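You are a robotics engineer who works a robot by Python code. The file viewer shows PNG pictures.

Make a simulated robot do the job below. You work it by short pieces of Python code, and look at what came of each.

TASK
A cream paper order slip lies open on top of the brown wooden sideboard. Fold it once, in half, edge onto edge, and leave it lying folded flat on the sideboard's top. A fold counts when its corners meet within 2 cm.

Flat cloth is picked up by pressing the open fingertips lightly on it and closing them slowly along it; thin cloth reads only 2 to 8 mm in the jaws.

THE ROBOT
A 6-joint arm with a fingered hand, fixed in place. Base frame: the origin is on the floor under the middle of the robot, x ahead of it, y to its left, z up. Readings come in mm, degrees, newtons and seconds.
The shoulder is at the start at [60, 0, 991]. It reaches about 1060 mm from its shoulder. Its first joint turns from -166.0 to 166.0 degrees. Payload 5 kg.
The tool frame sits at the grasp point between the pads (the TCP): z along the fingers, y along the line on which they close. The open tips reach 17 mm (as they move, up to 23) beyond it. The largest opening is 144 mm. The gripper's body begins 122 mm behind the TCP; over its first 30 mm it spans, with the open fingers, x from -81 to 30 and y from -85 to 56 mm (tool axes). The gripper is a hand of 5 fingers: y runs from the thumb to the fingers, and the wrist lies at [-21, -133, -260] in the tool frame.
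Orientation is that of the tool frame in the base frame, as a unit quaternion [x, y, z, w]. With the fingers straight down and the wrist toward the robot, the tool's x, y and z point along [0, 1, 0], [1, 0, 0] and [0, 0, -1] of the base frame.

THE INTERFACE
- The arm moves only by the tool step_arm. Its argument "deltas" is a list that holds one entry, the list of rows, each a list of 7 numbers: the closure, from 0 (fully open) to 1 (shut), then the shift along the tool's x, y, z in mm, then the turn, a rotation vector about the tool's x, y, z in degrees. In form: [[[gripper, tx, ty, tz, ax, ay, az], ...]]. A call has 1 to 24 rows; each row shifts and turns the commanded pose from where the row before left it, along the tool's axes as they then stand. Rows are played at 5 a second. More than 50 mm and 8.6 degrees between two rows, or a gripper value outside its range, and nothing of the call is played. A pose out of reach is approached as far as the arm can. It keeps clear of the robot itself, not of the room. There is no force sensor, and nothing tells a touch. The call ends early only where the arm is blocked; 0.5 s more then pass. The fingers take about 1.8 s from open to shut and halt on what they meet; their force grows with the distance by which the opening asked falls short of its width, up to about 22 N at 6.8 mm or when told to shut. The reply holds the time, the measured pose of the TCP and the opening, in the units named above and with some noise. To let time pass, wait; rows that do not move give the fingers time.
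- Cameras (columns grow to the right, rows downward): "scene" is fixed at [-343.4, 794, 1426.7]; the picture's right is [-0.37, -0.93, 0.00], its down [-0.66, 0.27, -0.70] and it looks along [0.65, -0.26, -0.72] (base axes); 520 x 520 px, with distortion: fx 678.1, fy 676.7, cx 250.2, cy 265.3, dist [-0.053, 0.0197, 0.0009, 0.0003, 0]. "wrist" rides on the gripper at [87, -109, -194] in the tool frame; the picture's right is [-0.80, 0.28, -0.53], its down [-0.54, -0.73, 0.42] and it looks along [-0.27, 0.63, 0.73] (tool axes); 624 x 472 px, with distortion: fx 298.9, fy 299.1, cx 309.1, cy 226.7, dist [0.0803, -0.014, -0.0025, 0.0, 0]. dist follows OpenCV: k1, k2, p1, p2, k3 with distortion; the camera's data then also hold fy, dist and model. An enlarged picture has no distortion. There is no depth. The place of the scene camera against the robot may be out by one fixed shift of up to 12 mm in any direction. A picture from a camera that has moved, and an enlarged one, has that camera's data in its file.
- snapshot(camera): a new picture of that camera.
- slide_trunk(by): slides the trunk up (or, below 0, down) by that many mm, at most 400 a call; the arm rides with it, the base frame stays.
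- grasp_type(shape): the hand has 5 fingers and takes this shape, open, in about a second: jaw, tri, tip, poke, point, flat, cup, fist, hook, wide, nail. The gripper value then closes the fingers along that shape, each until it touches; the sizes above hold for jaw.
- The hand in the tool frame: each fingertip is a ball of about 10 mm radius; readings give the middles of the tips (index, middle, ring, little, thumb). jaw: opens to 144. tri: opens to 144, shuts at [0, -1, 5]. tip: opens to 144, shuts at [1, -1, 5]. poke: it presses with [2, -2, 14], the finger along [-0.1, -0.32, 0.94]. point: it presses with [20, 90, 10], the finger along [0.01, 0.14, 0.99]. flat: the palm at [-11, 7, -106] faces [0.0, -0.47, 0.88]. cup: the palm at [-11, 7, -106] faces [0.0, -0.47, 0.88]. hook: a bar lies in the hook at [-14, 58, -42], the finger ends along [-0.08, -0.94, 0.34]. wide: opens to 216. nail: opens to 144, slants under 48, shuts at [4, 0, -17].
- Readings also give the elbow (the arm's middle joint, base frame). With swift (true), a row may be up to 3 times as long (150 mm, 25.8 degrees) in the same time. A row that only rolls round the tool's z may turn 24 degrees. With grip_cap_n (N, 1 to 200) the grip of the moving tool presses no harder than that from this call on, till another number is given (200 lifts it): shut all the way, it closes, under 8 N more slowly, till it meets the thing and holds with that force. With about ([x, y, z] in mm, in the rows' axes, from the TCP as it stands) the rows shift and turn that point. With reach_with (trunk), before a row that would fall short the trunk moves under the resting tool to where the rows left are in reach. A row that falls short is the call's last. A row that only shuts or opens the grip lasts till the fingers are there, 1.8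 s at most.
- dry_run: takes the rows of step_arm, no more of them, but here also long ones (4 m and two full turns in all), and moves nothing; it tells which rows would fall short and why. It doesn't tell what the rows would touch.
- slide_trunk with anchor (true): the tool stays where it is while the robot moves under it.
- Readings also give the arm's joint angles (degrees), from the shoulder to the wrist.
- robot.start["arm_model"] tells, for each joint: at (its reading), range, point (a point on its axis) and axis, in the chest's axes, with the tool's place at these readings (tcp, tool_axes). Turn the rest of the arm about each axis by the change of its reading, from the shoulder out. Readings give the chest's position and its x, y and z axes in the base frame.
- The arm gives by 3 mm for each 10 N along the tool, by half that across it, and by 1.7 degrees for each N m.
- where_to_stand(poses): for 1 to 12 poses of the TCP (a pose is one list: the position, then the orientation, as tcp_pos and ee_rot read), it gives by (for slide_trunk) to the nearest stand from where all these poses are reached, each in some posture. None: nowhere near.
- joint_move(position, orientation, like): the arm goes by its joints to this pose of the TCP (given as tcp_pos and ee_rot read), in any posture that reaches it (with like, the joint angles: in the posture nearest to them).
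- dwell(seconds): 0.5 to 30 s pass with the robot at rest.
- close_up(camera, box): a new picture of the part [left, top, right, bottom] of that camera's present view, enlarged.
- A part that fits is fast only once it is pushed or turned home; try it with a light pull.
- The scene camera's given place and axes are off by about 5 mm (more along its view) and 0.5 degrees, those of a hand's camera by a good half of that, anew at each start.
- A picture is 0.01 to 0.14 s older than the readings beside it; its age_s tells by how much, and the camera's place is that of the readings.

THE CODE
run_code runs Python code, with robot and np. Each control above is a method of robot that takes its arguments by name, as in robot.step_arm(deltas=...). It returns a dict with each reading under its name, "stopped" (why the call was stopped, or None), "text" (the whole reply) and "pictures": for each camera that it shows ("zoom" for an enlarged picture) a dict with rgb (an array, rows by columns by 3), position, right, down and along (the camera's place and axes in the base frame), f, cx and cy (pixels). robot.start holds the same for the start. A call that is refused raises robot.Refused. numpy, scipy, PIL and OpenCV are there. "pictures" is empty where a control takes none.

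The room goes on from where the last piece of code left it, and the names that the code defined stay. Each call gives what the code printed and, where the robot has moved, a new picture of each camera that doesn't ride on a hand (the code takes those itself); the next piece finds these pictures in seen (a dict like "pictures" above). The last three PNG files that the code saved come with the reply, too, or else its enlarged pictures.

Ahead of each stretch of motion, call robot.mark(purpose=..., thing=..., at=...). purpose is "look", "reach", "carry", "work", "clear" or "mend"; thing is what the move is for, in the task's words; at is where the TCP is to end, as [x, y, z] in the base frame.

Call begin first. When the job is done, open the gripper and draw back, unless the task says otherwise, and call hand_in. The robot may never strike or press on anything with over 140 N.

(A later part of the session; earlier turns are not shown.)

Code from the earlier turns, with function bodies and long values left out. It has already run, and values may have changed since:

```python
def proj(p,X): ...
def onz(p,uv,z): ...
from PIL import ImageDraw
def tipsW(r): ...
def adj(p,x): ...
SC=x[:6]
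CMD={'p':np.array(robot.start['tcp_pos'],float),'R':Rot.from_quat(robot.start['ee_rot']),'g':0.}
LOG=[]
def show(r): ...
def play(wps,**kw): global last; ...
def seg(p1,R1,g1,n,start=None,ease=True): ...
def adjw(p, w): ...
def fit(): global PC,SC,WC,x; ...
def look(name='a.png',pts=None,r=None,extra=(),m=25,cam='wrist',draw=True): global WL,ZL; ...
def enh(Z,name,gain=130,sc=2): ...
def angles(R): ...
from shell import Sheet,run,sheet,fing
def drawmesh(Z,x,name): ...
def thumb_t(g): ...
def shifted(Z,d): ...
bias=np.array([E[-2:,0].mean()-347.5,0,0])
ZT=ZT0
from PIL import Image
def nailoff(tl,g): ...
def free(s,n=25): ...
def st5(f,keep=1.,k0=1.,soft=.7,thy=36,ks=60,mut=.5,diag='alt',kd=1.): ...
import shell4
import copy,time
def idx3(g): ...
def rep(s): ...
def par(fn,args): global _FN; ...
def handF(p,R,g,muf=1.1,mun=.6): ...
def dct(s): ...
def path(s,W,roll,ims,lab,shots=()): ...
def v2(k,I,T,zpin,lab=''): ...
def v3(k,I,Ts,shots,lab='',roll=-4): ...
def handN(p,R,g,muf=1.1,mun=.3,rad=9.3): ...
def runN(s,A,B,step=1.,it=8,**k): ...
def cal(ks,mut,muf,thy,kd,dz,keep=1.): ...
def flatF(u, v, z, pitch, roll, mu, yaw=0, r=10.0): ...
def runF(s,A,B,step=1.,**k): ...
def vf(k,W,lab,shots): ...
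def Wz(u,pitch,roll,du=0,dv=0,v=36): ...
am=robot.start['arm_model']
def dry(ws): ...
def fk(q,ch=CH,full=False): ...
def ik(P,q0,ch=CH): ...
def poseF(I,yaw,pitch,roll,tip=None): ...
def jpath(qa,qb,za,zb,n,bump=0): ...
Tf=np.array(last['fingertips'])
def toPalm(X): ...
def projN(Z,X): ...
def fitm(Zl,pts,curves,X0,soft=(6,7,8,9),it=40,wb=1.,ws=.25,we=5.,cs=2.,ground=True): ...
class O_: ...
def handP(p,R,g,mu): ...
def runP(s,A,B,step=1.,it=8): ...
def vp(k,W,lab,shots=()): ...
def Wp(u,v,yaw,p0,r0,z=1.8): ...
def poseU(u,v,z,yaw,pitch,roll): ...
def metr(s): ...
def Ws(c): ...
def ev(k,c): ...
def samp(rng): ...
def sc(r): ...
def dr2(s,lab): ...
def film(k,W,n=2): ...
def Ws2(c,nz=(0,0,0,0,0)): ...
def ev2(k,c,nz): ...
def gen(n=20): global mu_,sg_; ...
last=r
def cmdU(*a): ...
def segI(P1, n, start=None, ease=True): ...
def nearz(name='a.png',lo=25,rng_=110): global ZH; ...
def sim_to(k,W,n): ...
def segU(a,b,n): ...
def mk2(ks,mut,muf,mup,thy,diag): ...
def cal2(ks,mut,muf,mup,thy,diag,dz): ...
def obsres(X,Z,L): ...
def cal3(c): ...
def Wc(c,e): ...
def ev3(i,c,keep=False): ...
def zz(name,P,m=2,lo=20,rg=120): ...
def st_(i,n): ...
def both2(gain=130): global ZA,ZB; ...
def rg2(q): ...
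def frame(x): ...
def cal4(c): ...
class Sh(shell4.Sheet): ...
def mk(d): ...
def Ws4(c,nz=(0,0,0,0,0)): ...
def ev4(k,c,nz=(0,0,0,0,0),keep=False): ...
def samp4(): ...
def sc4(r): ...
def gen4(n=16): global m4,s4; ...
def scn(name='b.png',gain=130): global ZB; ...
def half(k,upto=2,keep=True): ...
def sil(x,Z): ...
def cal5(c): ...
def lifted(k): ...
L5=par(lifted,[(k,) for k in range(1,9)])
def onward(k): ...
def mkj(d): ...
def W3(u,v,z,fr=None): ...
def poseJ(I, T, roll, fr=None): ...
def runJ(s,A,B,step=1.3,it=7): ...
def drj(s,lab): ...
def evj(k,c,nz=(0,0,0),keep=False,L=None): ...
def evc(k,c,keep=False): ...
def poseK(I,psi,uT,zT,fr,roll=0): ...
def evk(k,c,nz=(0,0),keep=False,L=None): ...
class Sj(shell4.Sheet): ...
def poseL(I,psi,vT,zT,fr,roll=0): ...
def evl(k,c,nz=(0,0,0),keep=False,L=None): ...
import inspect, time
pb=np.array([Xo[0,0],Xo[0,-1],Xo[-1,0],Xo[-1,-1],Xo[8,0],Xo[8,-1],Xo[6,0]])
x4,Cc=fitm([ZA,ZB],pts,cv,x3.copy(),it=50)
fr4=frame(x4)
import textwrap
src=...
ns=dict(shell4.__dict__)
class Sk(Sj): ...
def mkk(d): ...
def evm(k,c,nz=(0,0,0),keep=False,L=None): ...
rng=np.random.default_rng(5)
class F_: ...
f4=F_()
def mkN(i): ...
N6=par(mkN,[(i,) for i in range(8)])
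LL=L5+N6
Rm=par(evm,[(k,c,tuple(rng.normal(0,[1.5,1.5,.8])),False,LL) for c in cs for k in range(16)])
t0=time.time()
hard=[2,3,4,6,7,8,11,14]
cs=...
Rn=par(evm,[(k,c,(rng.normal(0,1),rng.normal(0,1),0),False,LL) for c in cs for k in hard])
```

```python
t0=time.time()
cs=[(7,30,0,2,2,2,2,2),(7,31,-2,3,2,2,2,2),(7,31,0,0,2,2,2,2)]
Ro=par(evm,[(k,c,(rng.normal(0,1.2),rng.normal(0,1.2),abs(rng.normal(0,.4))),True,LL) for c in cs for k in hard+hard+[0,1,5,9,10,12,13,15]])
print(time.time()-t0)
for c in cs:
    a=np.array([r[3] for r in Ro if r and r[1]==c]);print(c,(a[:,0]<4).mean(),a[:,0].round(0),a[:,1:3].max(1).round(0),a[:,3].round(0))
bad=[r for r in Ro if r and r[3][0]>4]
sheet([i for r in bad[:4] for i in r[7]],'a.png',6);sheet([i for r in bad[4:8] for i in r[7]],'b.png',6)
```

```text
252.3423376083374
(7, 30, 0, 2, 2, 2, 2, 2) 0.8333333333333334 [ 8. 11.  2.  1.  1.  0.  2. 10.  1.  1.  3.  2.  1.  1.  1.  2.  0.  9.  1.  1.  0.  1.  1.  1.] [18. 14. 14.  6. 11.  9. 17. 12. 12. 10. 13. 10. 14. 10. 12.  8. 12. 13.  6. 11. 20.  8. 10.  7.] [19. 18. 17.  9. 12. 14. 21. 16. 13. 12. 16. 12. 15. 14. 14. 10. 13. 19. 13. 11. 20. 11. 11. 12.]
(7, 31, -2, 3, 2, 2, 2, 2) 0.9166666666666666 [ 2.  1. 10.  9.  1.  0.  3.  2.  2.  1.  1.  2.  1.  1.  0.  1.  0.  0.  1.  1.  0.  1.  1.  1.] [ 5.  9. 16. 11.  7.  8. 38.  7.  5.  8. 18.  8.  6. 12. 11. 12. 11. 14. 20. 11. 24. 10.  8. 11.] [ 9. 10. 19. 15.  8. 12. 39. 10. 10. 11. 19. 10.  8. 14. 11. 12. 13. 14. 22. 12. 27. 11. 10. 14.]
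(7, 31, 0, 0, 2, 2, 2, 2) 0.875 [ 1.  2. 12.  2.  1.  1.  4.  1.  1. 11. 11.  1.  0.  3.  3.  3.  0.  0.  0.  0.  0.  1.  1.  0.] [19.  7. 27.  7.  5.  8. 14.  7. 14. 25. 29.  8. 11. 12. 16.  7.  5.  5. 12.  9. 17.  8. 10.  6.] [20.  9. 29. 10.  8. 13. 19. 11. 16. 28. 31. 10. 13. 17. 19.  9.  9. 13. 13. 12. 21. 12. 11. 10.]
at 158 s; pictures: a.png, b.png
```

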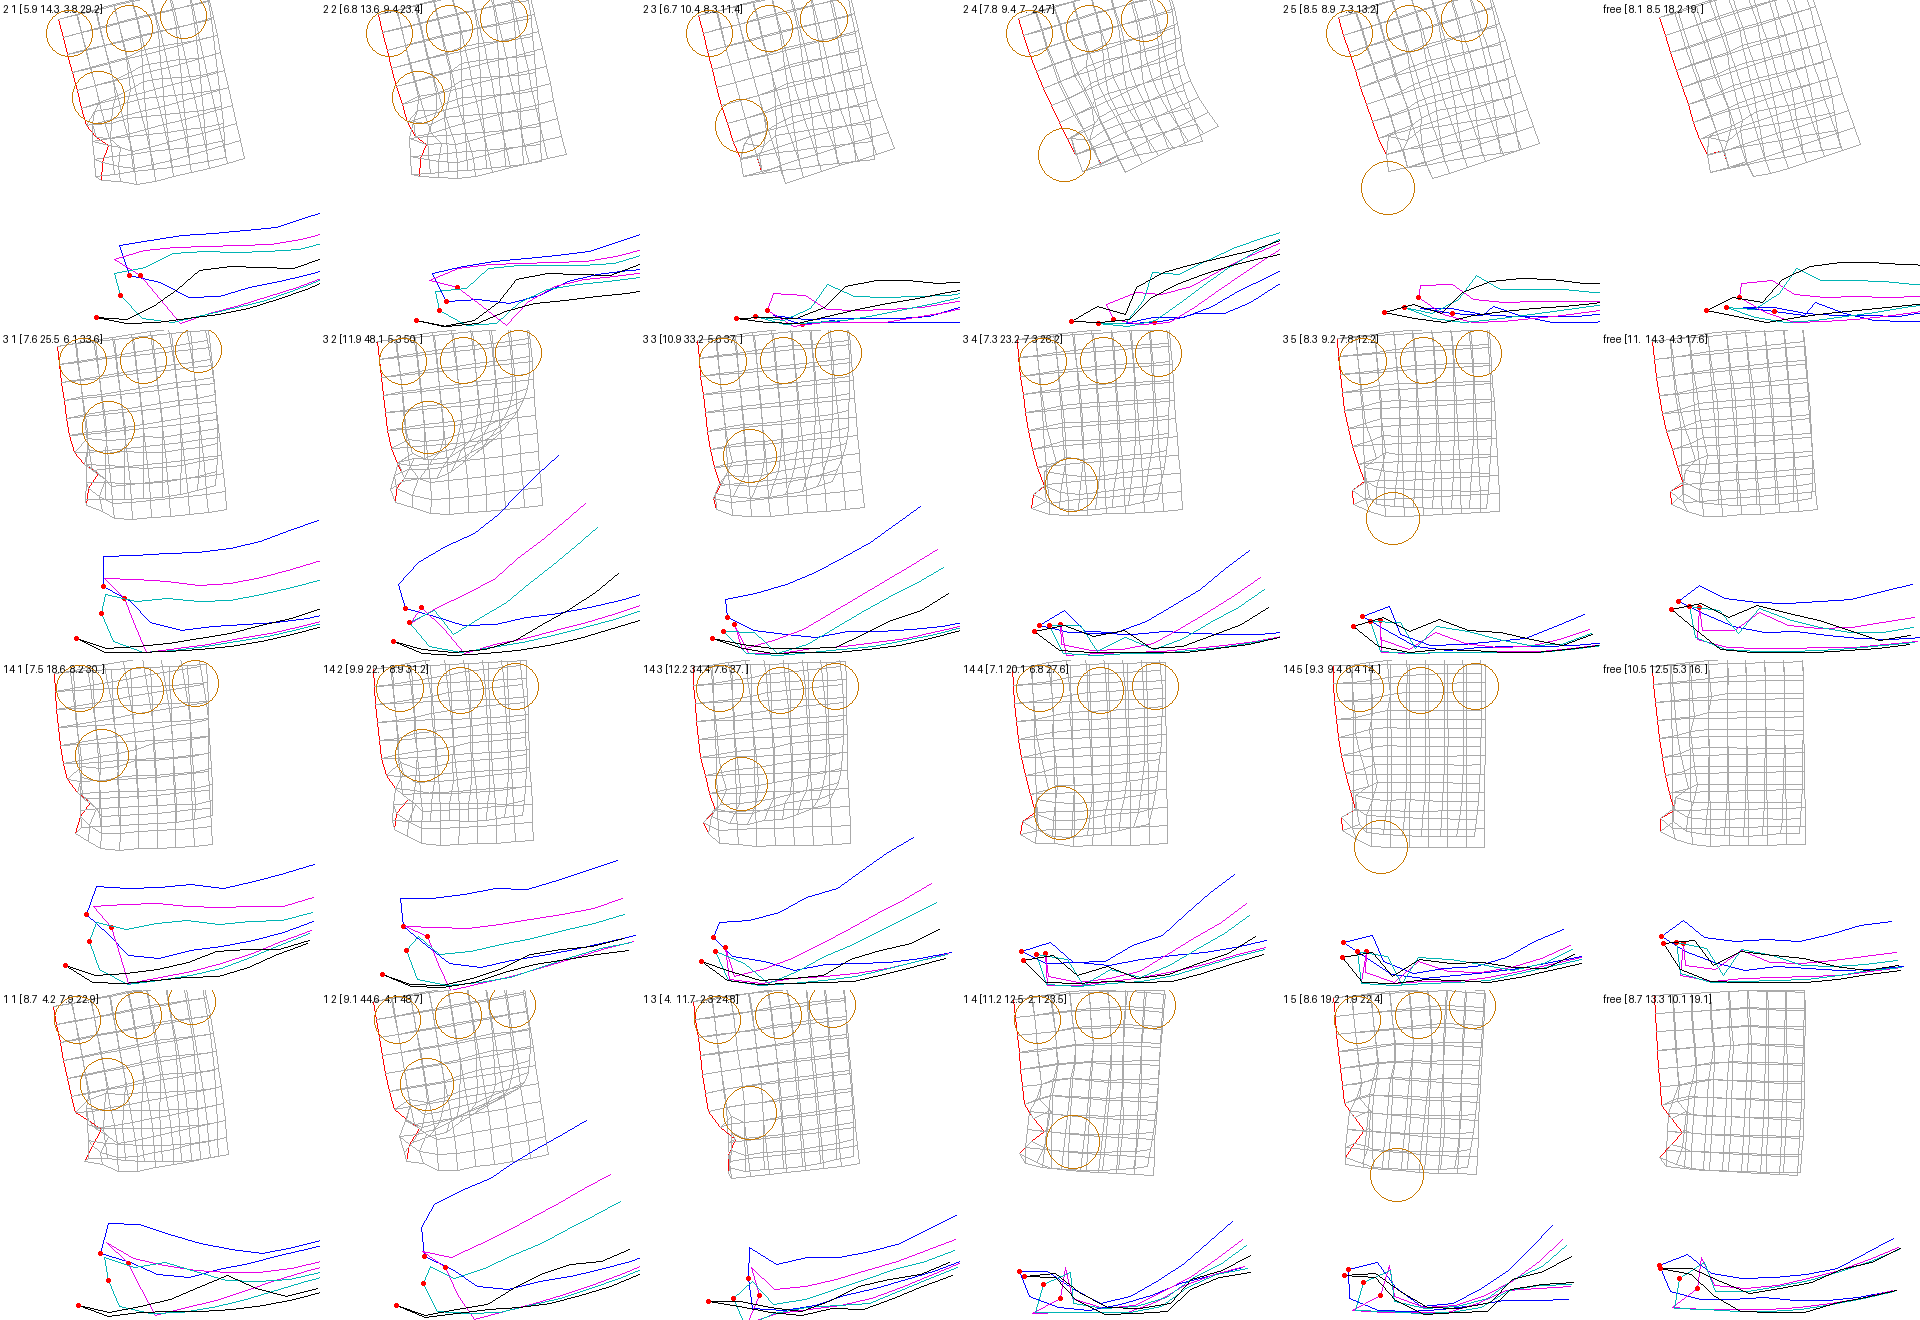

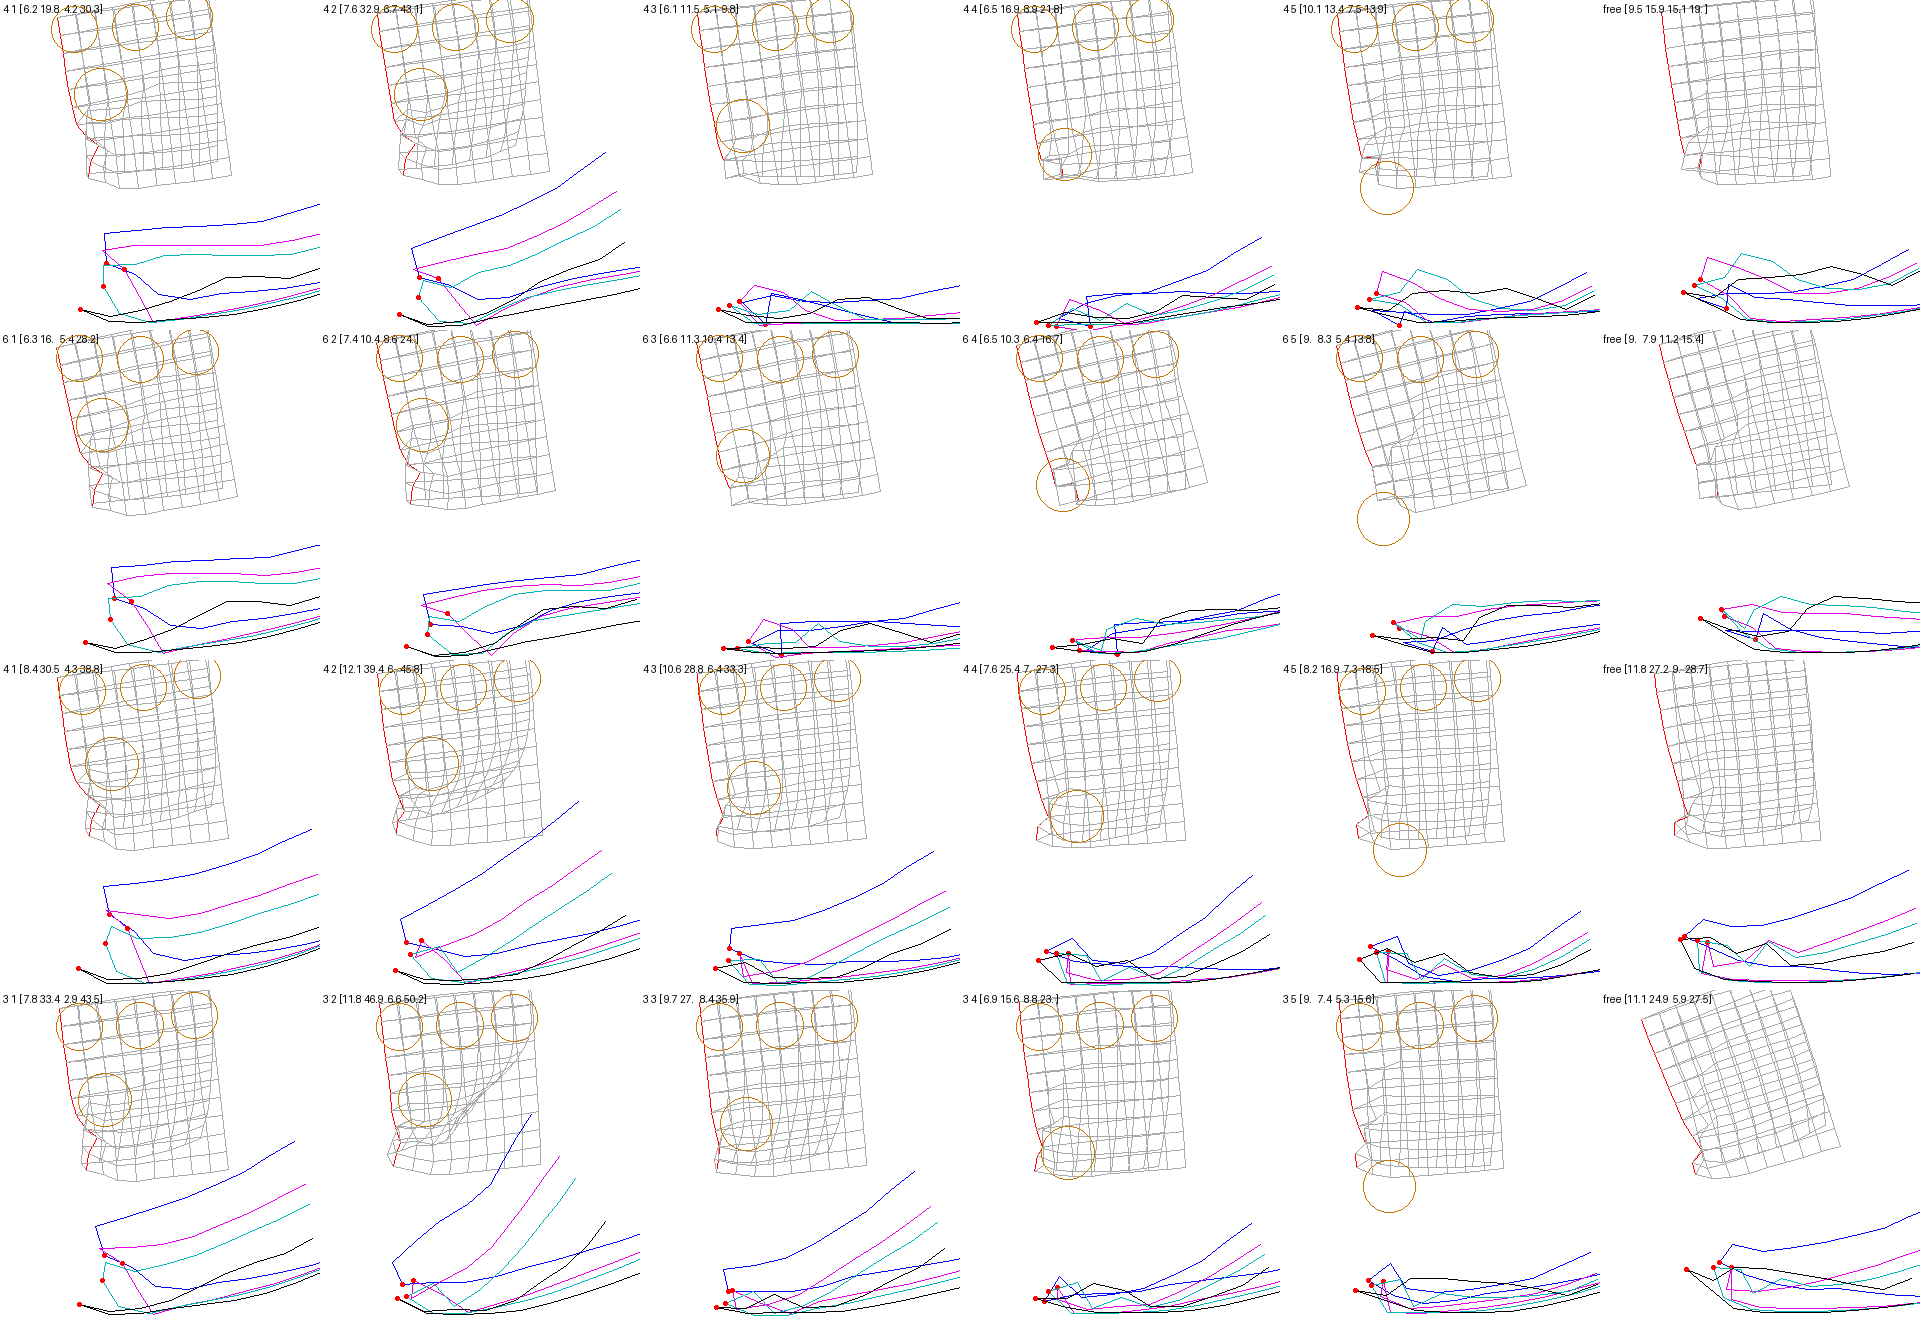

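```python
PL=lambda vT,zI,zT,ui=7,vi=30,psi=-1.5,fr=None:poseL((ui,vi,zI),psi,vT,zT,fr or fr4)
for a in[(2.5,26,32),(2.5,2,2),(-10,2,2),(-22,2,2),(-36,2,2)]:
    P=PL(*a);print(a,P[0].round(1),np.round(angles(P[1]),1),round(P[2],3))
Pp=PL(2.5,2,2);pre=(Pp[0]+[0,-8,55],Pp[1],0.)
ws=seg(*pre,12);dry(ws)
for p,R,g in ws[::2]:print(p.round(),(p+R.apply(Tf)).round()[:,2],(p+R.apply(Tf[0])).round())
print(last['text'][:900])
```

```text
(2.5, 26, 32) [223.5 733.1 844.3] [105.2  13.2   0. ] 0.953
(2.5, 2, 2) [223.7 732.1 817.6] [105.2   0.9  -0. ] 0.96
(-10, 2, 2) [225.4 726.  817.5] [105.2   0.4  -0. ] 0.873
(-22, 2, 2) [227.  720.2 817.5] [105.2   0.1  -0. ] 0.79
(-36, 2, 2) [228.8 713.4 817.4] [105.2  -0.   -0. ] 0.693
every row is in reach
fingertips at the last pose, as now bent (base frame): [[170.0, 854.0, 907.0], [198.0, 876.0, 900.0], [231.0, 872.0, 907.0], [270.0, 851.0, 924.0], [146.0, 788.0, 941.0]]
[270. 637. 781.] [861. 862. 865. 872. 868.] [216. 742. 861.]
[263. 651. 795.] [869. 868. 872. 881. 880.] [209. 761. 869.]
[253. 669. 814.] [879. 876. 880. 891. 895.] [200. 784. 879.]
[243. 688. 834.] [888. 884. 889. 902. 910.] [190. 808. 888.]
[234. 706. 853.] [897. 891. 897. 912. 924.] [181. 830. 897.]
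[226. 719. 868.] [904. 897. 902. 920. 935.] [174. 847. 904.]
t: 158.4
tcp_pos: [270.1, 635.8, 777.0]
ee_rot: [-0.148, 0.969, 0.198, 0.005]
finger_gap: 0.0
shape: flat
fingertips: [[17.5, 136.6, -33.7], [-14.9, 151.0, -26.8], [-46.2, 139.0, -33.9], [-77.6, 108.1, -50.9], [57.8, 79.8, -66.8]]
joint angles: [-56.2, 53.3, 0.0, 103.0, -49.0, -53.5, 34.2]
elbow: [229.6, 255.5, 1327.0]
joints allow a turn about the tool's z of: [150.0, -170.0]
trunk travel left (down, up): [-560.0, 30.0]
chest position: [1.0, 0.9, 1147.3]
chest axes: [[1.0, 0.0, -0.0005], [0.0, 1.0, -0.0021], [0.0005, 0.0021, 1.0]]
at 158 s; pictures: scene
```

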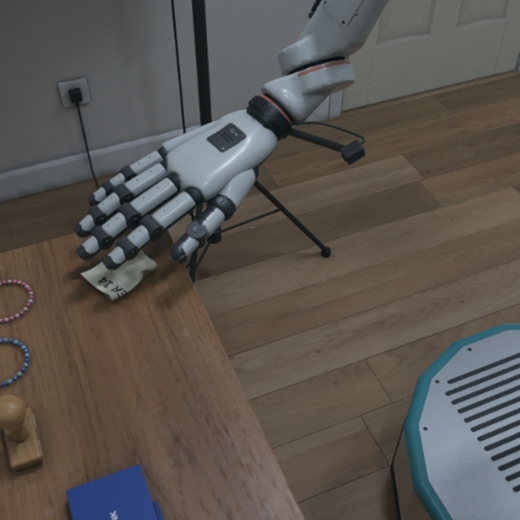

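```python
q=np.array(last['joint angles']);ch=np.array(last['chest position'])
for P in ws+[PL(2.5,26,27),PL(2.5,2,2),PL(-36,2,2)]:
    q,e=ik(P,q,ch);print(q.round(),round(e,2))
```

```text
[-57.  52.   0. 102. -51. -51.  36.] 0.0
[-58.  51.   0. 102. -53. -47.  38.] 0.0
[-60.  50.   0. 101. -57. -44.  41.] 0.0
[-61.  49.   0.  99. -62. -40.  46.] 0.0
[-63.  48.   0.  97. -69. -36.  53.] 0.0
[-64.  48.   0.  95. -77. -33.  61.] 0.0
[-65.  47.   0.  92. -87. -31.  72.] 0.0
[-67.  47.   0.  89. -98. -30.  83.] 0.0
[ -68.   47.    0.   86. -108.  -30.   95.] 0.0
[ -69.   48.    0.   83. -117.  -31.  106.] 0.0
[ -70.   48.    0.   80. -123.  -32.  114.] 0.0
[ -70.   49.    0.   78. -128.  -34.  120.] 0.0
[ -71.   54.    0.   73. -132.  -34.  124.] 0.0
[ -71.   55.    0.   75. -124.  -31.  114.] 0.0
[ -69.   53.    0.   80. -118.  -30.  105.] 0.0
at 158 s; pictures: none, as the robot has not moved
```

```python
Pp=PL(2.5,2,2)
robot.mark(purpose='reach',thing='cream paper order slip',at=[float(a) for a in Pp[0]])
play(seg(*pre,14))
last=robot.grasp_type(shape='jaw');show(last)
hov=(Pp[0]+[0,0,27],Pp[1],Pp[2])
ws=seg(Pp[0]+[0,-1,37],Pp[1],Pp[2],10,ease=False)
ws+=seg(*hov,3,start=ws[-1],ease=False)
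play(ws)
ZA=look('a.png',cam='wrist',pts=pb,m=12,draw=False);enh(ZA,'a.png',gain=170)
ZB=shifted(look('b.png',cam='scene',pts=pb,m=10,draw=False),bias);enh(ZB,'b.png',gain=150)
print(tipsW(last).round(1));print(last['joint angles'])
```

```text
t 161.5 tcp [222.6, 724.2, 872.9] err [-1.1  0.1  0.3] [ 0.   0.1 -0.3] gap 0.0 g 0.0 stopped None
   index [17.5, 136.6, -33.7] thumb [57.8, 79.8, -66.8] | world [169.1 851.7 904.5] [145.4 786.7 938.6]
t 162.4 tcp [222.9, 724.2, 873.2] err [-0.8  0.1  0.6] [-0.1  0.1 -0.3] gap 140.1 g 0.0 stopped None
   index [8.8, 87.2, 3.3] thumb [10.3, -75.7, 5.1] | world [191.1 805.8 868.7] [233.2 648.4 869.2]
t 165.5 tcp [223.6, 734.4, 846.7] err [-0.1  2.3  2.1] [-0.2  0.2 -0.2] gap 6.9 g 0.96 stopped None
   index [7.7, 12.9, 5.3] thumb [0.3, -14.7, 3.7] | world [212.7 744.7 841.3] [227.2 720.1 843.2]
[[212.7 744.7 841.3]
 [235.5 752.1 840.8]
 [257.7 758.1 845.6]
 [277.3 766.1 863.2]
 [227.2 720.1 843.2]]
[-70.4, 52.3, 0.0, 76.1, -125.5, -32.8, 116.5]
at 166 s; pictures: scene, a.png, b.png
```

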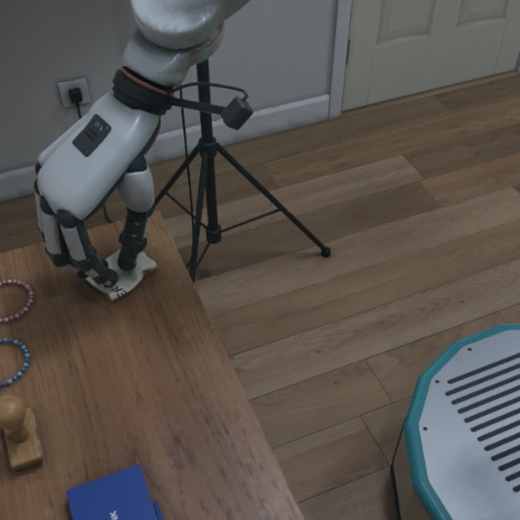

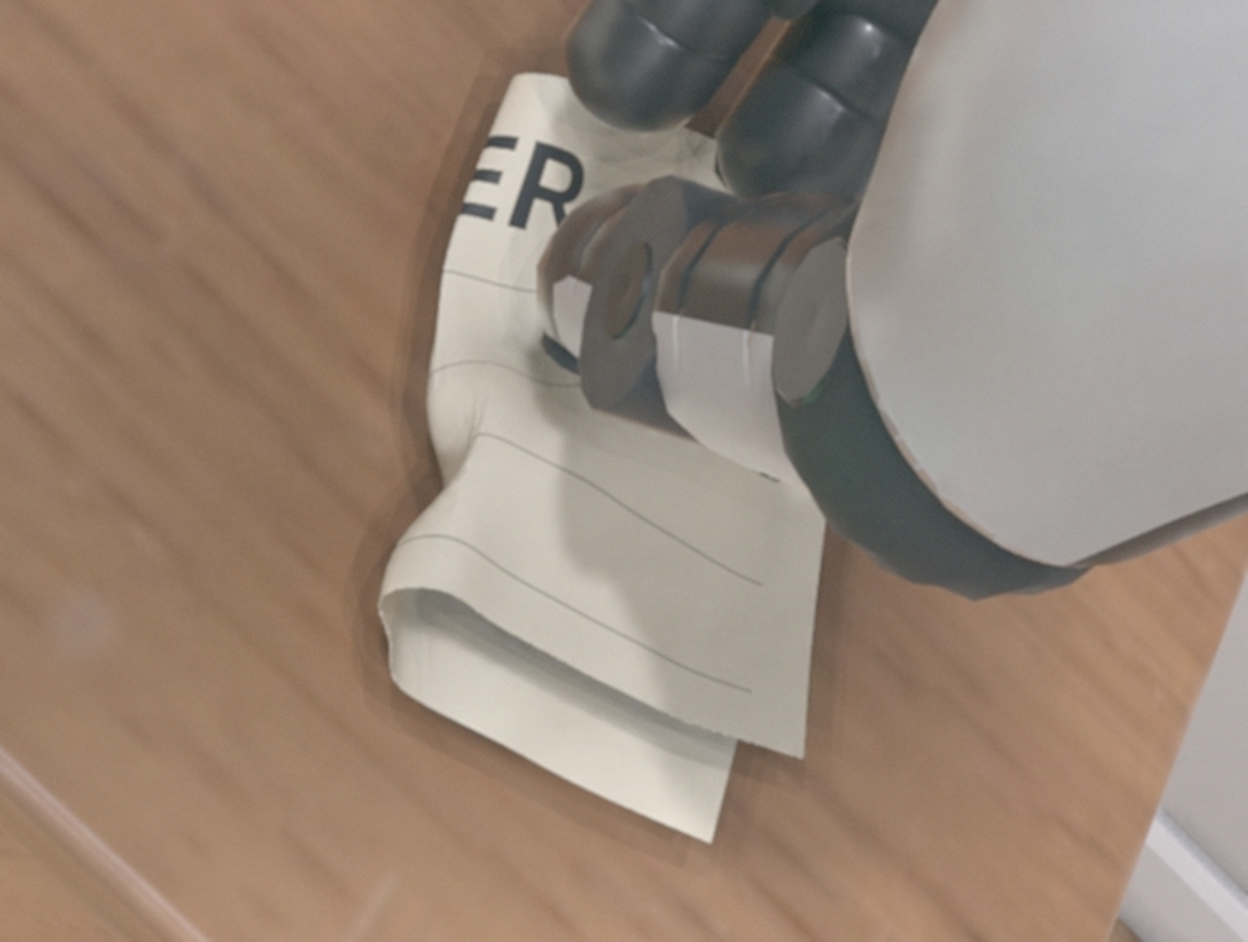

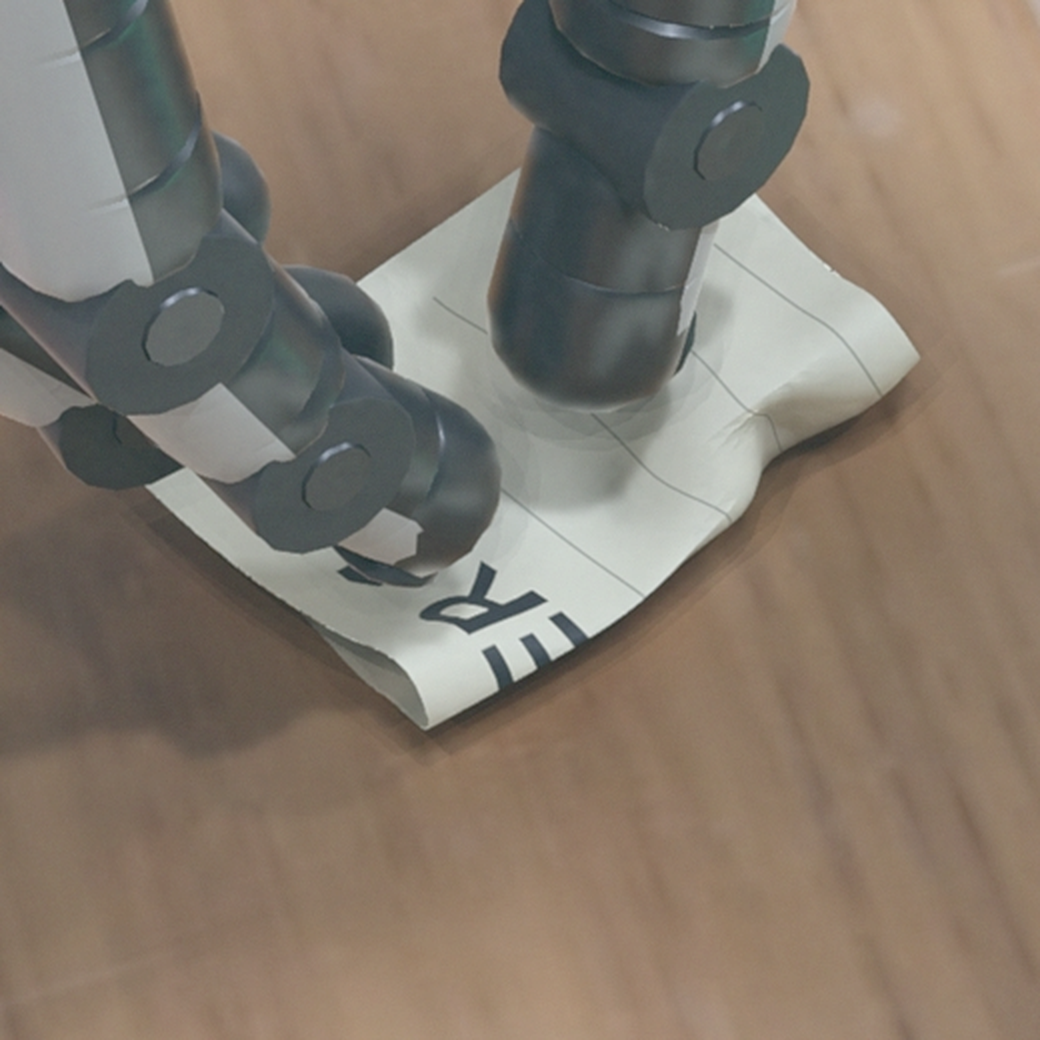

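```python
drawmesh(ZA,x4,'a.png')
def uvz(P,fr=None):
    U,V,C=fr or fr4;P=np.atleast_2d(P);return np.c_[(P-C)@U,(P-C)@V,P[:,2]-ZT].round(1)
print(uvz(tipsW(last)))
im=Image.open('a.png');d=ImageDraw.Draw(im)
for t,r in zip(tipsW(last),(9.6,9.6,9.6,9.6,11)):
    c=(proj(ZA,t)+.5)*2-.5;rr=2*ZA['f']*r/((t-ZA['position'])@ZA['along']);d.ellipse([c[0]-rr,c[1]-rr,c[0]+rr,c[1]+rr],outline=(0,255,0))
im.save('a.png')
r=robot.dwell(seconds=.5) if False else None
print({k:WL[k] for k in WL if k!='rgb'})
```

```text
[[ 9.1 32.  41.2]
 [33.  32.6 40.7]
 [56.  31.9 45.5]
 [77.  33.9 63.1]
 [15.8  4.3 43.1]]
{'position': array([-343.4,  794. , 1426.7]), 'right': array([-0.4, -0.9,  0. ]), 'down': array([-0.7,  0.3, -0.7]), 'along': array([ 0.6, -0.3, -0.7]), 'f': 678.1, 'cx': 250.2, 'cy': 265.3, 'fy': 676.7, 'dist': array([-0.1,  0. ,  0. ,  0. ,  0. ]), 'model': 'radial', 'age_s': 0.072}
at 166 s; pictures: a.png
```

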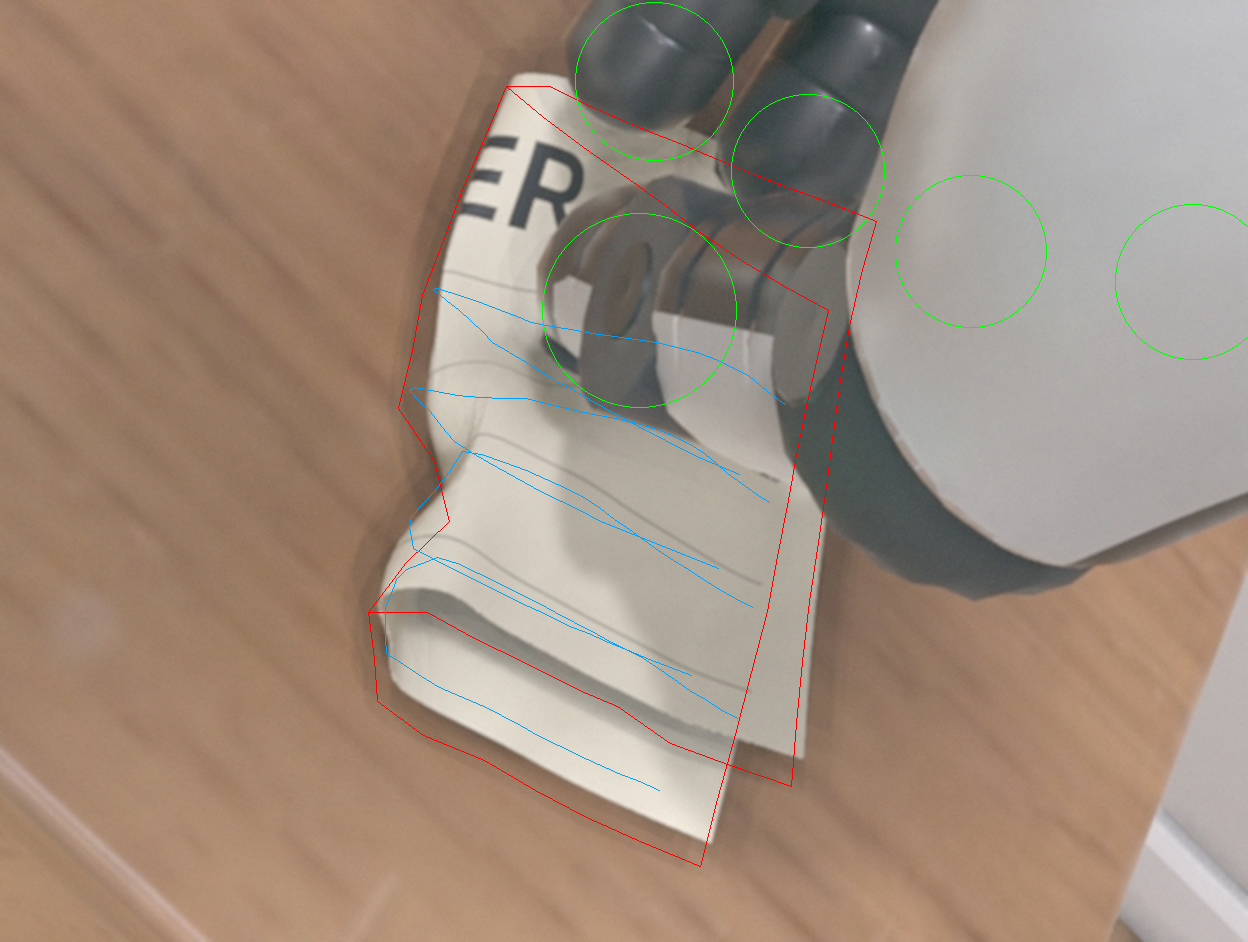

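```python
def dtips(Z,name,r=None):
    im=Image.open(name);d=ImageDraw.Draw(im)
    for t,rad in zip(tipsW(r or last),(9.6,9.6,9.6,9.6,11)):
        c=(proj(Z,t)+.5)*2-.5;rr=2*Z['f']*rad/((t-Z['position'])@Z['along']);d.ellipse([c[0]-rr,c[1]-rr,c[0]+rr,c[1]+rr],outline=(0,255,0))
    im.save(name)
ZB=shifted(look('b.png',cam='scene',pts=pb,m=10,draw=False),bias+Cc[1]);drawmesh(ZB,x4,'b.png');dtips(ZB,'b.png')
for i in range(4):
    Zw=look('a.png',cam='wrist',pts=pb,m=12,draw=False);print(np.round(Zw['position'],2).tolist(),np.round(onz(Zw,proj(ZA,x4[0]),806.6),1))
drawmesh(Zw,x4,'a.png');dtips(Zw,'a.png')
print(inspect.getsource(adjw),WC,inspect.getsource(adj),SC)
```

```text
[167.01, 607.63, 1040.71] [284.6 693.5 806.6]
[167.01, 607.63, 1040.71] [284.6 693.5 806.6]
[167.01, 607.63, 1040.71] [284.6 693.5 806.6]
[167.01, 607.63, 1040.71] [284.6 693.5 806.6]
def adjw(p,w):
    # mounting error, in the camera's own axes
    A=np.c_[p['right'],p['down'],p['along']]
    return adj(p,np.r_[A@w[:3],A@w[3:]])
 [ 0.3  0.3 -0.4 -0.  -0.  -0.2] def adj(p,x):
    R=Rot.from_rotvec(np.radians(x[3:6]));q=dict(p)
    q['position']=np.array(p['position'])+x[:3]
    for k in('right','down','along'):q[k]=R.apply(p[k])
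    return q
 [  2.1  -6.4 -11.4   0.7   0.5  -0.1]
at 166 s; pictures: b.png, a.png
```

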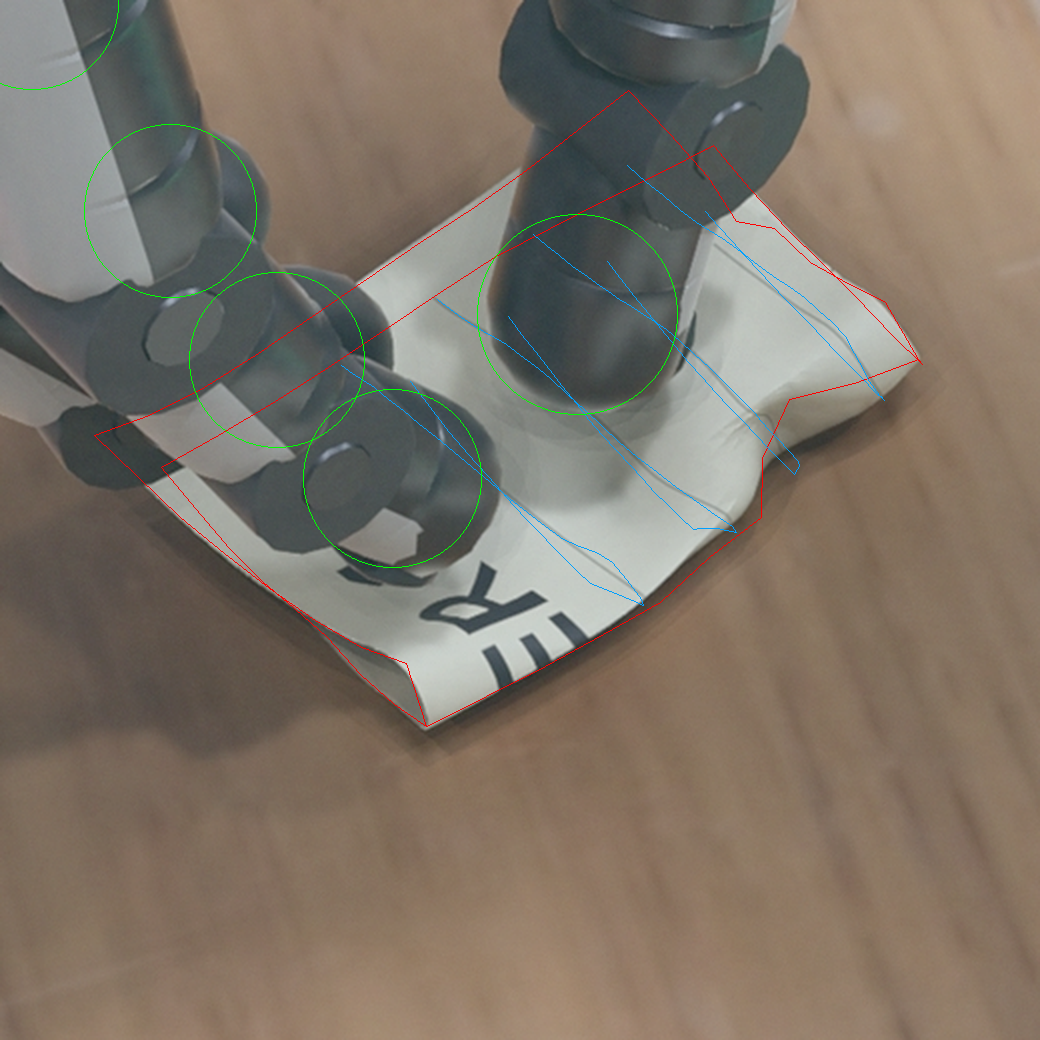

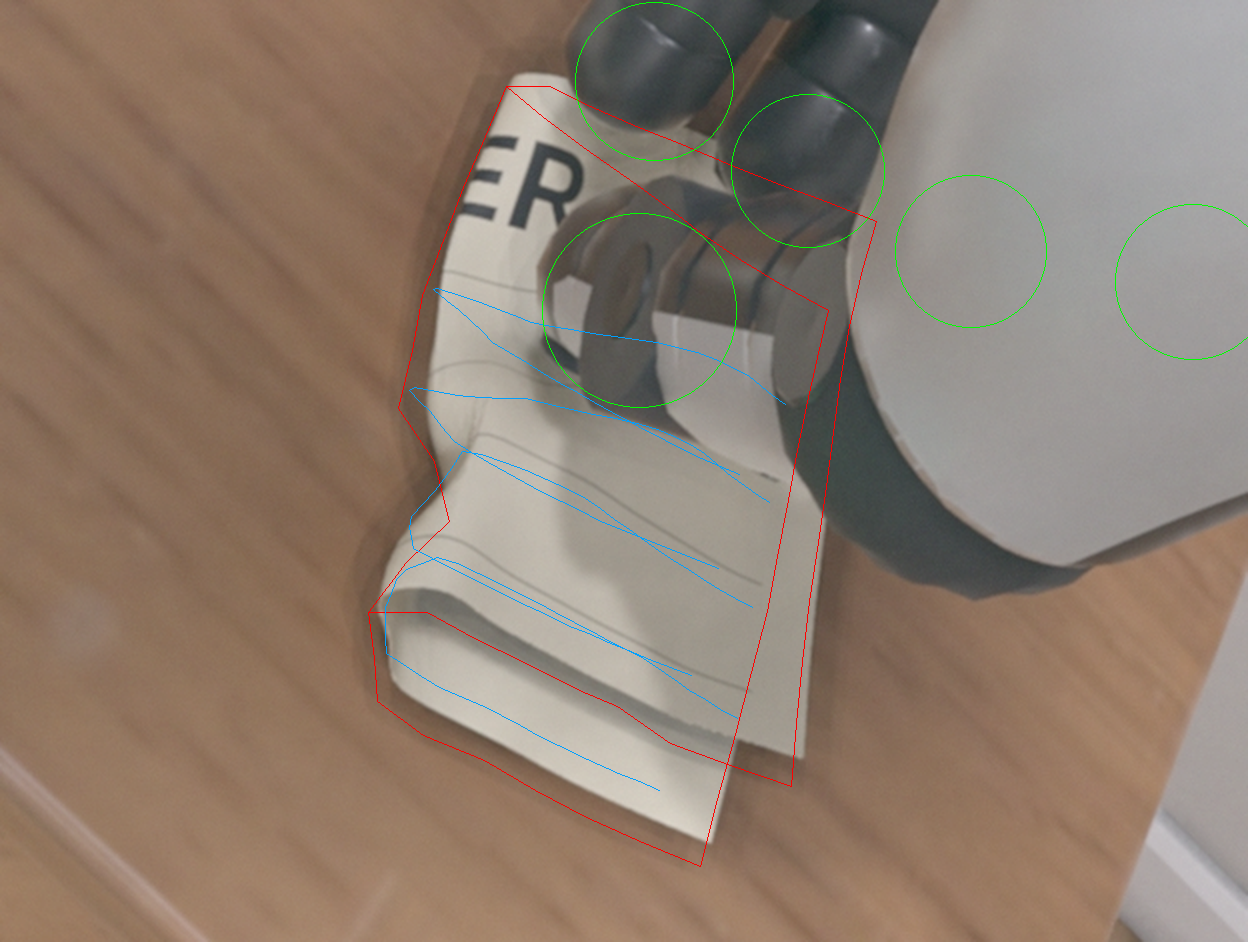

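```python
def evn(k,c,nz=(0,0,0),keep=False,L=None):
    s=mkk((L or LL)[k]);s.F=None;s.v=0*s.x;s.firm=0;ims=[];fr=frame(s.x+[0,0,ZT])
    ui,vi,psi,v0,z0,dz=c;I=np.array([ui+nz[0],vi+nz[1],1.3])
    T=[(v0,z0+dz),(v0,z0),(-10,z0),(-22,z0),(-36,z0)]
    P=[poseL(I+[0,0,20],psi,v0+nz[1],z0+20+dz,fr)]+[poseL(I,psi,a+nz[1],max(b+nz[2],1.6),fr) for a,b in T]
    for i in range(1,len(P)):
        runJ(s,P[i-1],P[i],1.5 if i==1 else 1.2);s.firm=12
        if keep:ims.append(drj(s,'%d %d %s'%(k,i,metr(s))))
    m1=metr(s);r1=rep(s);s.firm=0;B=P[-1]
    runJ(s,B,(B[0]+[0,0,8],B[1],B[2]),1.8);runJ(s,(B[0]+[0,0,8],B[1],B[2]),(B[0]+[0,0,32],B[1],B[2]),5);free(s,8)
    if keep:s.F=None;ims.append(drj(s,'free %s'%metr(s)))
    return k,c,m1,metr(s),r1,rep(s),(dct(s) if keep else None),ims
t0=time.time()
cs=[(7,30.5,-1.5,2.5,2,0),(7,30.5,-1.5,2.5,2,6),(7,30.5,-3.5,2.5,2,0),(6,30.5,-1.5,2.5,2,3)]
Rp=par(evn,[(k,c,(rng.normal(0,1.),rng.normal(0,1.2),abs(rng.normal(0,.4))),False,LL) for c in cs for k in hard+hard+[0,1,5,9,10,12,13,15]])
print(time.time()-t0)
for c in cs:
    a=np.array([r[3] for r in Rp if r and r[1]==c]);print(c,(a[:,0]<4).mean().round(2),a[:,1:3].max(1).mean().round(1),a[:,3].mean().round(1),(a[:,1:3].max(1)<20).mean().round(2),a[:,0].round(0))
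```

```text
326.120726108551
(7, 30.5, -1.5, 2.5, 2, 0) 0.46 23.0 26.0 0.58 [ 1. 10. 24.  9. 28.  1. 12. 18. 12.  8. 24.  9. 29.  9.  1. 17.  0.  0.  1.  1.  1.  1.  1.  1.]
(7, 30.5, -1.5, 2.5, 2, 6) 0.83 11.9 14.2 0.88 [ 2.  2.  1.  9.  1.  0.  1.  2. 13.  1.  2. 10.  1.  1.  1. 14.  1.  0.  1.  1.  1.  0.  1.  1.]
(7, 30.5, -3.5, 2.5, 2, 0) 0.58 13.9 16.4 0.79 [ 9. 10.  0.  1. 15.  1.  1. 10. 11.  9.  1.  8.  8.  1.  8. 16.  2.  0.  1.  0.  0.  1.  1.  1.]
(6, 30.5, -1.5, 2.5, 2, 3) 0.54 17.0 19.1 0.75 [ 9. 10. 25.  9.  1.  5.  1. 16. 14.  1.  8.  9.  8. 19.  2.  1.  1.  0.  1.  1.  0.  1.  2.  1.]
at 166 s; pictures: none, as the robot has not moved
```

```python
t0=time.time()
cs=[(7,30.5,-2,2.5,2,9),(7,30.5,-2,2.5,2,12),(7,30.5,-2,6,2,8),(8.5,30.5,-4,2.5,2,9)]
Rp2=par(evn,[(k,c,(rng.normal(0,1.),rng.normal(0,1.2),abs(rng.normal(0,.4))),False,LL) for c in cs for k in hard+hard+[0,1,5,9,10,12,13,15]])
print(time.time()-t0)
def summ(R,cs):
    for c in cs:
        a=np.array([r[3] for r in R if r and r[1]==c]);print(c,(a[:,0]<4).mean().round(2),a[:,1:3].max(1).mean().round(1),a[:,3].mean().round(1),(a[:,1:3].max(1)<20).mean().round(2),a[:,0].round(0))
summ(Rp2,cs)
```

```text
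366.5356376171112
(7, 30.5, -2, 2.5, 2, 9) 0.92 13.2 15.1 0.92 [2. 1. 2. 2. 1. 1. 1. 2. 1. 1. 1. 1. 1. 1. 9. 2. 0. 5. 1. 0. 0. 0. 0. 0.]
(7, 30.5, -2, 2.5, 2, 12) 0.83 13.7 15.7 0.83 [11. 11.  2.  2. 11.  0.  3.  1.  1.  2.  1.  2. 11.  0.  2.  1.  0.  0.  0.  0.  0.  0.  1.  0.]
(7, 30.5, -2, 6, 2, 8) 0.79 15.1 16.8 0.83 [ 1.  1.  1. 10.  1.  0. 14. 14. 11.  1.  0.  1.  1.  0.  2. 23.  0.  0.  1.  1.  0.  0.  1.  0.]
(8.5, 30.5, -4, 2.5, 2, 9) 0.92 10.1 12.6 0.96 [ 2.  1.  1. 10.  1.  2.  2.  2.  2.  1.  1.  2.  1.  2.  8.  2.  0.  0.  1.  0.  0.  0.  1.  0.]
at 166 s; pictures: none, as the robot has not moved
```

```python
for tl in(0,6,12,19):print(tl,[np.round(nailoff(tl,g),1) for g in(.95,.8,.7)])
for a in[(2.5,2,11),(2.5,2,8),(2.5,2,2)]:
    P=PL(*a,ui=8.3,vi=30,psi=-3.5);print(a,P[0].round(1),np.round(angles(P[1]),1),round(P[2],3),ik(P,last['joint angles'],ch)[0].round())
for c,r in LOG:
    if r.get('shape')=='jaw' and tipsW(r)[:2,2].min()<814:print(r['t'],round(c['g'],2),np.round(angles(c['R']),0),(np.array(r['tcp_pos'])-c['p']).round(1),tipsW(r)[[0,1,4],2].round(1))
```

```text
0 [array([  3.2, -10.4]), array([  3.8, -10.2]), array([  4.1, -10.1])]
6 [array([  2.1, -10.7]), array([  2.7, -10.5]), array([  3.1, -10.4])]
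12 [array([  1. , -10.8]), array([  1.6, -10.8]), array([  2. , -10.7])]
19 [array([ -0.3, -10.9]), array([  0.3, -10.9]), array([  0.6, -10.9])]
(2.5, 2, 11) [224.2 733.7 821.6] [103.2  19.1  -0. ] 0.949 [ -75.   66.    0.   50. -154.  -57.  160.]
(2.5, 2, 8) [224.3 733.3 820.3] [103.2  13.3   0. ] 0.955 [ -73.   61.    0.   60. -150.  -46.  150.]
(2.5, 2, 2) [224.6 732.2 817.6] [103.2   0.9  -0. ] 0.962 [ -71.   55.    0.   76. -125.  -29.  115.]
104.3 0.6 [-1. 24.  4.] [2.5 1.4 0.2] [781.9 780.7 810.1]
105.6 0.6 [ 0. 42.  4.] [2.2 2.5 1.5] [764.3 764.  811.6]
106.3 0.66 [ 0. 42.  4.] [ 1.1  1.8 -0.3] [763.6 761.6 810.8]
108.0 0.8 [-1. 25.  3.] [2.8 1.3 0.9] [787.8 786.1 811.7]
115.3 1.0 [-1.  5.  4.] [0.5 2.2 0.7] [813.5 811.1 817. ]
117.7 0.66 [-1.  8.  4.] [1.3 2.3 3.3] [813.5 812.5 824.5]
119.5 0.73 [-1. 23.  4.] [1.6 2.9 0.7] [811.5 811.3 835.4]
121.0 0.85 [-1. 14.  5.] [1.3 2.2 1.2] [811.3 811.2 823.5]
122.1 0.78 [-1. 24.  4.] [1.  2.4 0.3] [811.1 809.5 832.6]
123.6 0.84 [-1. -1.  5.] [-0.2  2.   2.6] [813.4 811.5 814. ]
at 166 s; pictures: none, as the robot has not moved
```

```python
print([j['range'] for j in am['joints']] if 'joints' in am else am.keys())
BJ=np.array([0,1.5,1.6])
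def PC_(vT,zI,zT,ui=8.3,vi=30,psi=-3.5,over=0):
    P=poseL((ui,vi,zI),psi,vT,zT,fr4);return P[0]-BJ-[0,0,over],P[1],P[2]
A1=PC_(2.5,20,28);A2=PC_(2.5,2.2,10.2,over=1.5)
g0=CMD['g']
ws=seg(A1[0],A1[1],g0,5)+seg(A2[0],A2[1],g0,7,start=(A1[0],A1[1],g0))
dry(ws);print(np.round(angles(A2[1]),1),A2[2],g0)
q=np.array(last['joint angles'])
for P in ws:q,e=ik(P,q,ch);print(q.round(),uvz([P[0]+BJ+P[1].apply(idx3(g0)),P[0]+BJ+P[1].apply(thumb_t(g0))]).ravel())
```

```text
dict_keys(['at', 'range', 'point', 'axis', 'slides', 'tcp', 'tool_axes'])
every row is in reach
fingertips at the last pose, as now bent (base frame): [[213.0, 743.0, 811.0], [236.0, 748.0, 811.0], [258.0, 756.0, 816.0], [277.0, 768.0, 832.0], [227.0, 720.0, 820.0]]
[103.2  17.2  -0. ] 0.95100027215588 0.9598298790541182
[ -71.   54.    0.   73. -133.  -35.  125.] [ 7.6 31.2 38.6 16.   3.7 41.2]
[ -72.   55.    0.   69. -141.  -39.  136.] [ 7.8 30.8 36.2 16.   3.5 40.5]
[ -73.   58.    0.   64. -147.  -44.  146.] [ 8.  30.3 33.6 16.   3.3 39.8]
[ -74.   60.    0.   58. -151.  -50.  153.] [ 8.1 29.8 31.3 16.   3.1 39.2]
[ -74.   63.    0.   54. -153.  -54.  158.] [ 8.3 29.4 29.8 16.   3.1 38.8]
[ -74.   63.    0.   54. -153.  -54.  158.] [ 8.3 29.4 27.9 16.   3.1 36.9]
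[ -74.   63.    0.   54. -153.  -54.  158.] [ 8.3 29.4 25.1 16.   3.1 34.1]
[ -74.   63.    0.   54. -153.  -54.  157.] [ 8.3 29.4 21.9 16.   3.1 30.9]
[ -74.   64.    0.   54. -153.  -53.  157.] [ 8.3 29.4 18.4 16.   3.1 27.4]
[ -74.   64.    0.   54. -153.  -53.  157.] [ 8.3 29.4 15.2 16.   3.1 24.2]
[ -74.   64.    0.   54. -153.  -53.  157.] [ 8.3 29.4 12.4 16.   3.1 21.4]
[ -74.   64.    0.   54. -153.  -53.  157.] [ 8.3 29.4 10.5 16.   3.1 19.5]
at 166 s; pictures: scene
```

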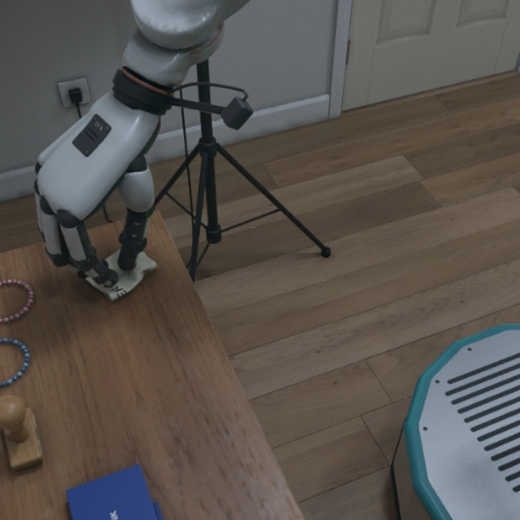

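```python
print(am['range'])
A1=PC_(2.5,20,28,ui=7.8,vi=30.5);A2=PC_(2.5,2.2,10.2,ui=7.8,vi=30.5,over=1.5)
ws=seg(A1[0],A1[1],g0,5,ease=False)+seg(A2[0],A2[1],g0,8,start=(A1[0],A1[1],g0))
robot.mark(purpose='work',thing='cream paper order slip',at=[float(a) for a in A2[0]])
play(ws)
def both3(m=12):
    global ZA,ZB
    ZA=look('a.png',cam='wrist',pts=pb,m=m,draw=False);enh(ZA,'a.png',gain=170)
    ZB=shifted(look('b.png',cam='scene',pts=pb,m=m*.7,draw=False),bias);enh(ZB,'b.png',gain=150)
    print(uvz(tipsW(last))[[0,1,2,4]].tolist())
both3()
```

```text
[[-164.0, 164.0], [-84.0, 118.0], [0.0, 0.0], [2.0, 147.0], [-164.0, 164.0], [-164.0, 164.0], [-172.0, 172.0]]
t 168.6 tcp [221.4, 734.5, 820.1] err [-2.3  2.4  1.8] [-0.3  0.2 -0.3] gap 6.5 g 0.96 stopped None
   index [7.4, 12.0, 4.7] thumb [0.3, -13.8, 3.5] | world [211.8 742.6 812.2] [224.4 720.6 820.7]
[[7.6, 30.3, 12.1], [31.2, 30.6, 10.5], [54.3, 30.5, 15.1], [13.3, 5.6, 20.6]]
at 169 s; pictures: scene, a.png, b.png
```

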